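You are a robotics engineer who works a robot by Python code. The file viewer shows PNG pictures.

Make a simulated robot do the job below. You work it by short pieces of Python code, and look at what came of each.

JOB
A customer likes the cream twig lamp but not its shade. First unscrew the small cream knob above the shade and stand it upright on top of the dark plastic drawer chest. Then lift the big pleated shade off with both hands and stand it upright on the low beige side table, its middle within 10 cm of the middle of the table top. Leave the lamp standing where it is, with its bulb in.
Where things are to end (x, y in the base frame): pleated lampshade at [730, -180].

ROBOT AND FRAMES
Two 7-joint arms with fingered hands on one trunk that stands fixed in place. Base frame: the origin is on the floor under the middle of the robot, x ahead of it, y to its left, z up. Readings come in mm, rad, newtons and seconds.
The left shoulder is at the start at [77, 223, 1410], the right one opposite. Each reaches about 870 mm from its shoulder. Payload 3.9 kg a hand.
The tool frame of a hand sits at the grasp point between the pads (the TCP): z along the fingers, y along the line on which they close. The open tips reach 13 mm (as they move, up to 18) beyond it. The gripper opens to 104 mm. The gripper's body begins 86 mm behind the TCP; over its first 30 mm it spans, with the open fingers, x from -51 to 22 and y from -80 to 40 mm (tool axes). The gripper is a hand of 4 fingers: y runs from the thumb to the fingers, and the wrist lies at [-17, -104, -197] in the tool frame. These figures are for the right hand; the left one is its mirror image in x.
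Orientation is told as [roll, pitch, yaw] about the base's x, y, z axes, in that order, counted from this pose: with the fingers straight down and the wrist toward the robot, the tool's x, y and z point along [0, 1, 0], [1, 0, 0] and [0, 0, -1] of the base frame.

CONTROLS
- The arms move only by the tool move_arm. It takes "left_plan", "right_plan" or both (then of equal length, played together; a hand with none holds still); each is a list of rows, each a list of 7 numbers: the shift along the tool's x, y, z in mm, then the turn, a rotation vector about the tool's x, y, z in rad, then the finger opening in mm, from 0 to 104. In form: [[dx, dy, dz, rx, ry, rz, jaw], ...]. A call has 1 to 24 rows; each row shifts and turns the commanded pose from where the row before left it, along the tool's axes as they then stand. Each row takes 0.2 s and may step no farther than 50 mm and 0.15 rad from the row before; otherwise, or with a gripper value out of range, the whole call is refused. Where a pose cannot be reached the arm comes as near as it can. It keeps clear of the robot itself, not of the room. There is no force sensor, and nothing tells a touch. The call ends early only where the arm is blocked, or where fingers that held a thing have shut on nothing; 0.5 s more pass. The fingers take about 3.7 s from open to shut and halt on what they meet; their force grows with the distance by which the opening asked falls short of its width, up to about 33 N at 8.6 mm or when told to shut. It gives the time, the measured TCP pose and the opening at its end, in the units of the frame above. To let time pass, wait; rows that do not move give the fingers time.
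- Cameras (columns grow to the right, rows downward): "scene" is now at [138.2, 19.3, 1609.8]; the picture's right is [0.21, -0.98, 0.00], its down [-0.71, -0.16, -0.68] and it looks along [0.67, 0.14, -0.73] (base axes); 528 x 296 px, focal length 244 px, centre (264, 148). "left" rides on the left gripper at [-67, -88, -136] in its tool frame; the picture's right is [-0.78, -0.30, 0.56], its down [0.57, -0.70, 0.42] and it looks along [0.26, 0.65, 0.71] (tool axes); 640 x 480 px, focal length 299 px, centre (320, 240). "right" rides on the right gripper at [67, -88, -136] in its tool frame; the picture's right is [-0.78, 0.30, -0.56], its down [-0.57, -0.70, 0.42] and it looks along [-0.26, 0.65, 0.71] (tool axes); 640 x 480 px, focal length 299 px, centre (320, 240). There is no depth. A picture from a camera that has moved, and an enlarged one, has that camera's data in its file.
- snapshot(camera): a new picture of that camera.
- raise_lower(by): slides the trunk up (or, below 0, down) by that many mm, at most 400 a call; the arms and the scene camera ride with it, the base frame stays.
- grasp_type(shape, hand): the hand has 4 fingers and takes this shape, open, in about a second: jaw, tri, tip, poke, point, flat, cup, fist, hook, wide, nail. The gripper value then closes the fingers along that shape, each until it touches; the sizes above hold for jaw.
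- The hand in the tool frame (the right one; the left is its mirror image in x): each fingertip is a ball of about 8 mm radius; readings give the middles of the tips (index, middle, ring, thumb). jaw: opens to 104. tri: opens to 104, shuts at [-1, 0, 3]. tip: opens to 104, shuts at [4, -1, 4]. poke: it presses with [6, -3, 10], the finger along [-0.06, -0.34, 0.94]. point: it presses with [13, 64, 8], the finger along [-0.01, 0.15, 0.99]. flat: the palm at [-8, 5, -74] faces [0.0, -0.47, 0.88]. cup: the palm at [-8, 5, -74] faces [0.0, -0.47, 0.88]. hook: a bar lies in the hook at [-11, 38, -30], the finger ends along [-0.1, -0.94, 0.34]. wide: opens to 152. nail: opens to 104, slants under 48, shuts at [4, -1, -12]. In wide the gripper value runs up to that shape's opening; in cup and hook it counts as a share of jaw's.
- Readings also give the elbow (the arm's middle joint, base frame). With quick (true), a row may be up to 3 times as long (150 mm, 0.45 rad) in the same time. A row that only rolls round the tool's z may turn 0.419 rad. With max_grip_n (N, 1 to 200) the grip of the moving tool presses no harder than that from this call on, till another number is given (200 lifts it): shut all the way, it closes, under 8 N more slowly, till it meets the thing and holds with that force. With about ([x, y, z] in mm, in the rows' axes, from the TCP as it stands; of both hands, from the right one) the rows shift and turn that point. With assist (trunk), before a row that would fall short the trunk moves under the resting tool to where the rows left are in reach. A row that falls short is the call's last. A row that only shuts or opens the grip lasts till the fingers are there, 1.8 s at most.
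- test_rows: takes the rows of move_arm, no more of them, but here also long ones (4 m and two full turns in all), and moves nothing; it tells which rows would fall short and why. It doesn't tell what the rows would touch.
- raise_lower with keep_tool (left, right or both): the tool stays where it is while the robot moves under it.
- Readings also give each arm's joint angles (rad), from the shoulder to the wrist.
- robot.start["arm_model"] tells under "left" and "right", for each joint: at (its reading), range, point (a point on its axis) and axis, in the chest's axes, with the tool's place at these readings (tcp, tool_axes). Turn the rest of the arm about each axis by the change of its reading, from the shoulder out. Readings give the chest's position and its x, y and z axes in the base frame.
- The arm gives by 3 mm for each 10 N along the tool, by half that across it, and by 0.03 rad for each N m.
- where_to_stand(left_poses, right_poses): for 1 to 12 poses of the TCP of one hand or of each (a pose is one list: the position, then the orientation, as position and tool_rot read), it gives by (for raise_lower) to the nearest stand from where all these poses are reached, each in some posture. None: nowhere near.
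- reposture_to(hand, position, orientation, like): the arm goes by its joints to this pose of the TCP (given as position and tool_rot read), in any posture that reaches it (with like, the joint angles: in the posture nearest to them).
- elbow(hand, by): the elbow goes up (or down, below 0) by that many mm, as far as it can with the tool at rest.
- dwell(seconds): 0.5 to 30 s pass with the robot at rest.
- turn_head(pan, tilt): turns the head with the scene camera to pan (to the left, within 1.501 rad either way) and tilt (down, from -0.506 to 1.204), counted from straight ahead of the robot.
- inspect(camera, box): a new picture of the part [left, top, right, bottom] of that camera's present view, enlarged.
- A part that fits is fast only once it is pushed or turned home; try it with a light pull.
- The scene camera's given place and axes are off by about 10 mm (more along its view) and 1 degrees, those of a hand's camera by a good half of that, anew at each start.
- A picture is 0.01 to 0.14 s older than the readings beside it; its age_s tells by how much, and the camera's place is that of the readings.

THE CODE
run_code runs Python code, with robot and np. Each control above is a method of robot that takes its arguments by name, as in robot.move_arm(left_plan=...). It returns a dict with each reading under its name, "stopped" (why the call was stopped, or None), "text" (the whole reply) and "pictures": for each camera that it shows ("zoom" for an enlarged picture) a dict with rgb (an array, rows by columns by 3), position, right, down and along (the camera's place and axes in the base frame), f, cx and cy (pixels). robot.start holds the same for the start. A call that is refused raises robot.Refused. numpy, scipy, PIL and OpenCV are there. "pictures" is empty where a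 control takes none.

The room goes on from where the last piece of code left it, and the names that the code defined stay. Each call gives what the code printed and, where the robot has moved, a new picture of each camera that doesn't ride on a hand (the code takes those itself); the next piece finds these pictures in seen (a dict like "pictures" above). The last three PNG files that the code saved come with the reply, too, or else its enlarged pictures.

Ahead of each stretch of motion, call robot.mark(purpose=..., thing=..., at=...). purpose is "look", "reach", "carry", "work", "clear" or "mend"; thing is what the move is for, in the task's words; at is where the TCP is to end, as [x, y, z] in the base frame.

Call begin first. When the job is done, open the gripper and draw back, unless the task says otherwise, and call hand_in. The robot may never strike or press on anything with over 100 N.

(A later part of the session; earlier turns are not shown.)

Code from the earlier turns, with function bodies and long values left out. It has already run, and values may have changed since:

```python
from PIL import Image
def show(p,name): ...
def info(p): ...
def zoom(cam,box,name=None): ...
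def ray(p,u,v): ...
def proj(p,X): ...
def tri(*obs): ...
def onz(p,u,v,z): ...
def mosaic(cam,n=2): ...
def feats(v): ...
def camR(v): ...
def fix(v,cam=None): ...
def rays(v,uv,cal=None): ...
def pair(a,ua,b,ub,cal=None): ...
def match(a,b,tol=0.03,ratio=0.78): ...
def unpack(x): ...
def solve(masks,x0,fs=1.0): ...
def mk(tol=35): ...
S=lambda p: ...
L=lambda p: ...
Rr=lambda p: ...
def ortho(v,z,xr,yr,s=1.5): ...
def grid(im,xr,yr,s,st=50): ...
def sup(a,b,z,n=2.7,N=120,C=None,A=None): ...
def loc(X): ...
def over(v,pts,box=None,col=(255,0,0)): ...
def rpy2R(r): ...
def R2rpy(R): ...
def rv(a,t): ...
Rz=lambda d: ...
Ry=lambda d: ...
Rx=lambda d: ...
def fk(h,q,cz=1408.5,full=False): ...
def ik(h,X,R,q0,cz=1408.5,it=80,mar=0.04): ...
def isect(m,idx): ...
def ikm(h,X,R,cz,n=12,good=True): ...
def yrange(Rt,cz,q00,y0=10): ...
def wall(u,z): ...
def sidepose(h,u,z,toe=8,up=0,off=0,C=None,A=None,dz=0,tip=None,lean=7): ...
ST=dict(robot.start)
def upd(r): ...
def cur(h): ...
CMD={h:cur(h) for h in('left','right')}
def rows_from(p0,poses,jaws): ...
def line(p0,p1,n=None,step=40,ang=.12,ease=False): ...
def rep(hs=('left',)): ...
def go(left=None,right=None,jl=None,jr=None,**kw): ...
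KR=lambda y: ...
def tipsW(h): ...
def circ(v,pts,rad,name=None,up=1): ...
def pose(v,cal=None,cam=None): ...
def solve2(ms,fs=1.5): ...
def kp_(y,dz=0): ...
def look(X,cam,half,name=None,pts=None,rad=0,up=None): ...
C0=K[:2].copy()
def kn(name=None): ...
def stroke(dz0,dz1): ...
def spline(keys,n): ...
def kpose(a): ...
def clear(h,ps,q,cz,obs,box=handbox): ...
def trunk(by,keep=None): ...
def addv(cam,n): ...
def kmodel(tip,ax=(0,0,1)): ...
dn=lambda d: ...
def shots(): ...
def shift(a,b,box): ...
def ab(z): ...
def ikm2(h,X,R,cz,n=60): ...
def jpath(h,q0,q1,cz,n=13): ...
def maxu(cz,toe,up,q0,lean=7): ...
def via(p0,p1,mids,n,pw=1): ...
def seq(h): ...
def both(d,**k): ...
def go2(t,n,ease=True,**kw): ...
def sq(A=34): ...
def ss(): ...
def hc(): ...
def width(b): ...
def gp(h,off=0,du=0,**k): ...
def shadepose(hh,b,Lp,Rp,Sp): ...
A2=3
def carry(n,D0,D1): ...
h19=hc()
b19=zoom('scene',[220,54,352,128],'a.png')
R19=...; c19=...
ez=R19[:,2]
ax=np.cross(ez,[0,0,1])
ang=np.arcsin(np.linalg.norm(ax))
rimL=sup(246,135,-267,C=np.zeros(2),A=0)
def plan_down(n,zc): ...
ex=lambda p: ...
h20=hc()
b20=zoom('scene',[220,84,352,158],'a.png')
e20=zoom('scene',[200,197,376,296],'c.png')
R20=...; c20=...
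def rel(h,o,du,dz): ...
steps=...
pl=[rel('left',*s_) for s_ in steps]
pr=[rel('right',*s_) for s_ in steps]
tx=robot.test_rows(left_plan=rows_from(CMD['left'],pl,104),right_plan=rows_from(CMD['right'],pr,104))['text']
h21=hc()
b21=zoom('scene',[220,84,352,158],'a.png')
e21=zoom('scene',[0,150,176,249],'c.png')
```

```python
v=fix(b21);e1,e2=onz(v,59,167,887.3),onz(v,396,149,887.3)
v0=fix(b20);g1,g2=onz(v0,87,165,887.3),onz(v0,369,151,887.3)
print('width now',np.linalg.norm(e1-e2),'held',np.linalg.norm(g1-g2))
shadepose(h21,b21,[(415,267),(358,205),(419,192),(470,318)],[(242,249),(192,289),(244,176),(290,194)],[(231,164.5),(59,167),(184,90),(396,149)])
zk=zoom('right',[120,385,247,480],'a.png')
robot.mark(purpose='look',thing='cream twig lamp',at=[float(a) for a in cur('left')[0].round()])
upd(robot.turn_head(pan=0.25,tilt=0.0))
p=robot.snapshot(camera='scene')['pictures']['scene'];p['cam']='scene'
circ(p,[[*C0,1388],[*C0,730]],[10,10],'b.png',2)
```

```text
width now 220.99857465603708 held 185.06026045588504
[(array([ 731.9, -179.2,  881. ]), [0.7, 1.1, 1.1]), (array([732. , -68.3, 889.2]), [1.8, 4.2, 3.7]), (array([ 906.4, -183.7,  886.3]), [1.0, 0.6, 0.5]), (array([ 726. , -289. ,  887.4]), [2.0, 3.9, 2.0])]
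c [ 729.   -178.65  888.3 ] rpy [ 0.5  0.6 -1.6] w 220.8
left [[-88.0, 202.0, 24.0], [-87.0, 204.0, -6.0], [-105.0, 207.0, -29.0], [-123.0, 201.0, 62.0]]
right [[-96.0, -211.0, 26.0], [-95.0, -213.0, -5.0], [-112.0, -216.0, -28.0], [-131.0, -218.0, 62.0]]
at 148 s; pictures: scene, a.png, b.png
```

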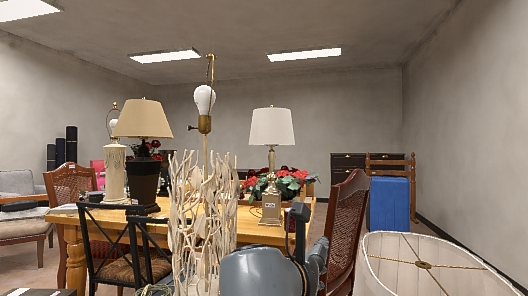

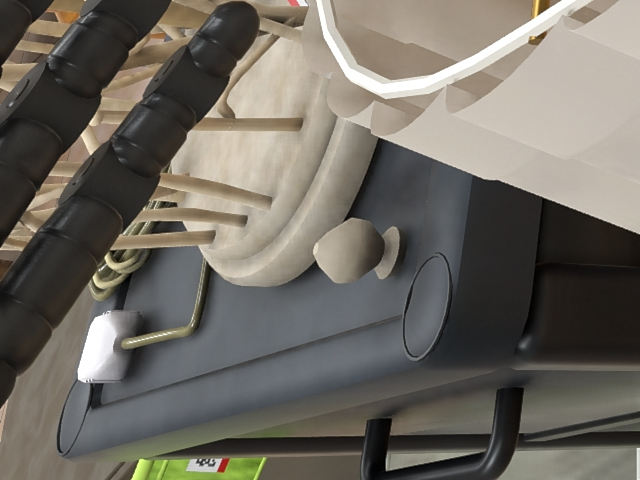

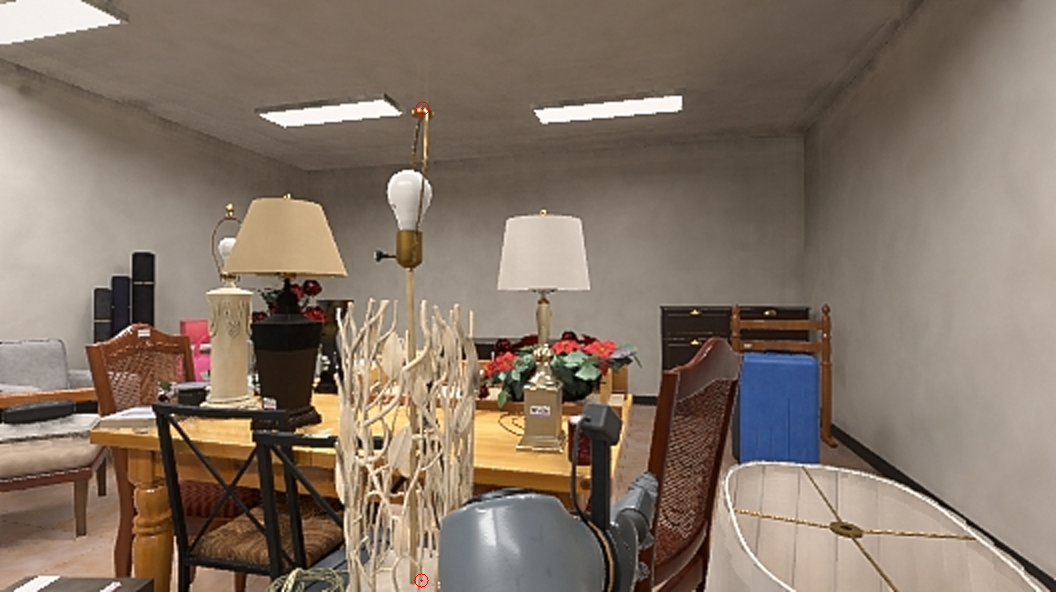

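Request:
hand_in()

```text
Handed in.
```

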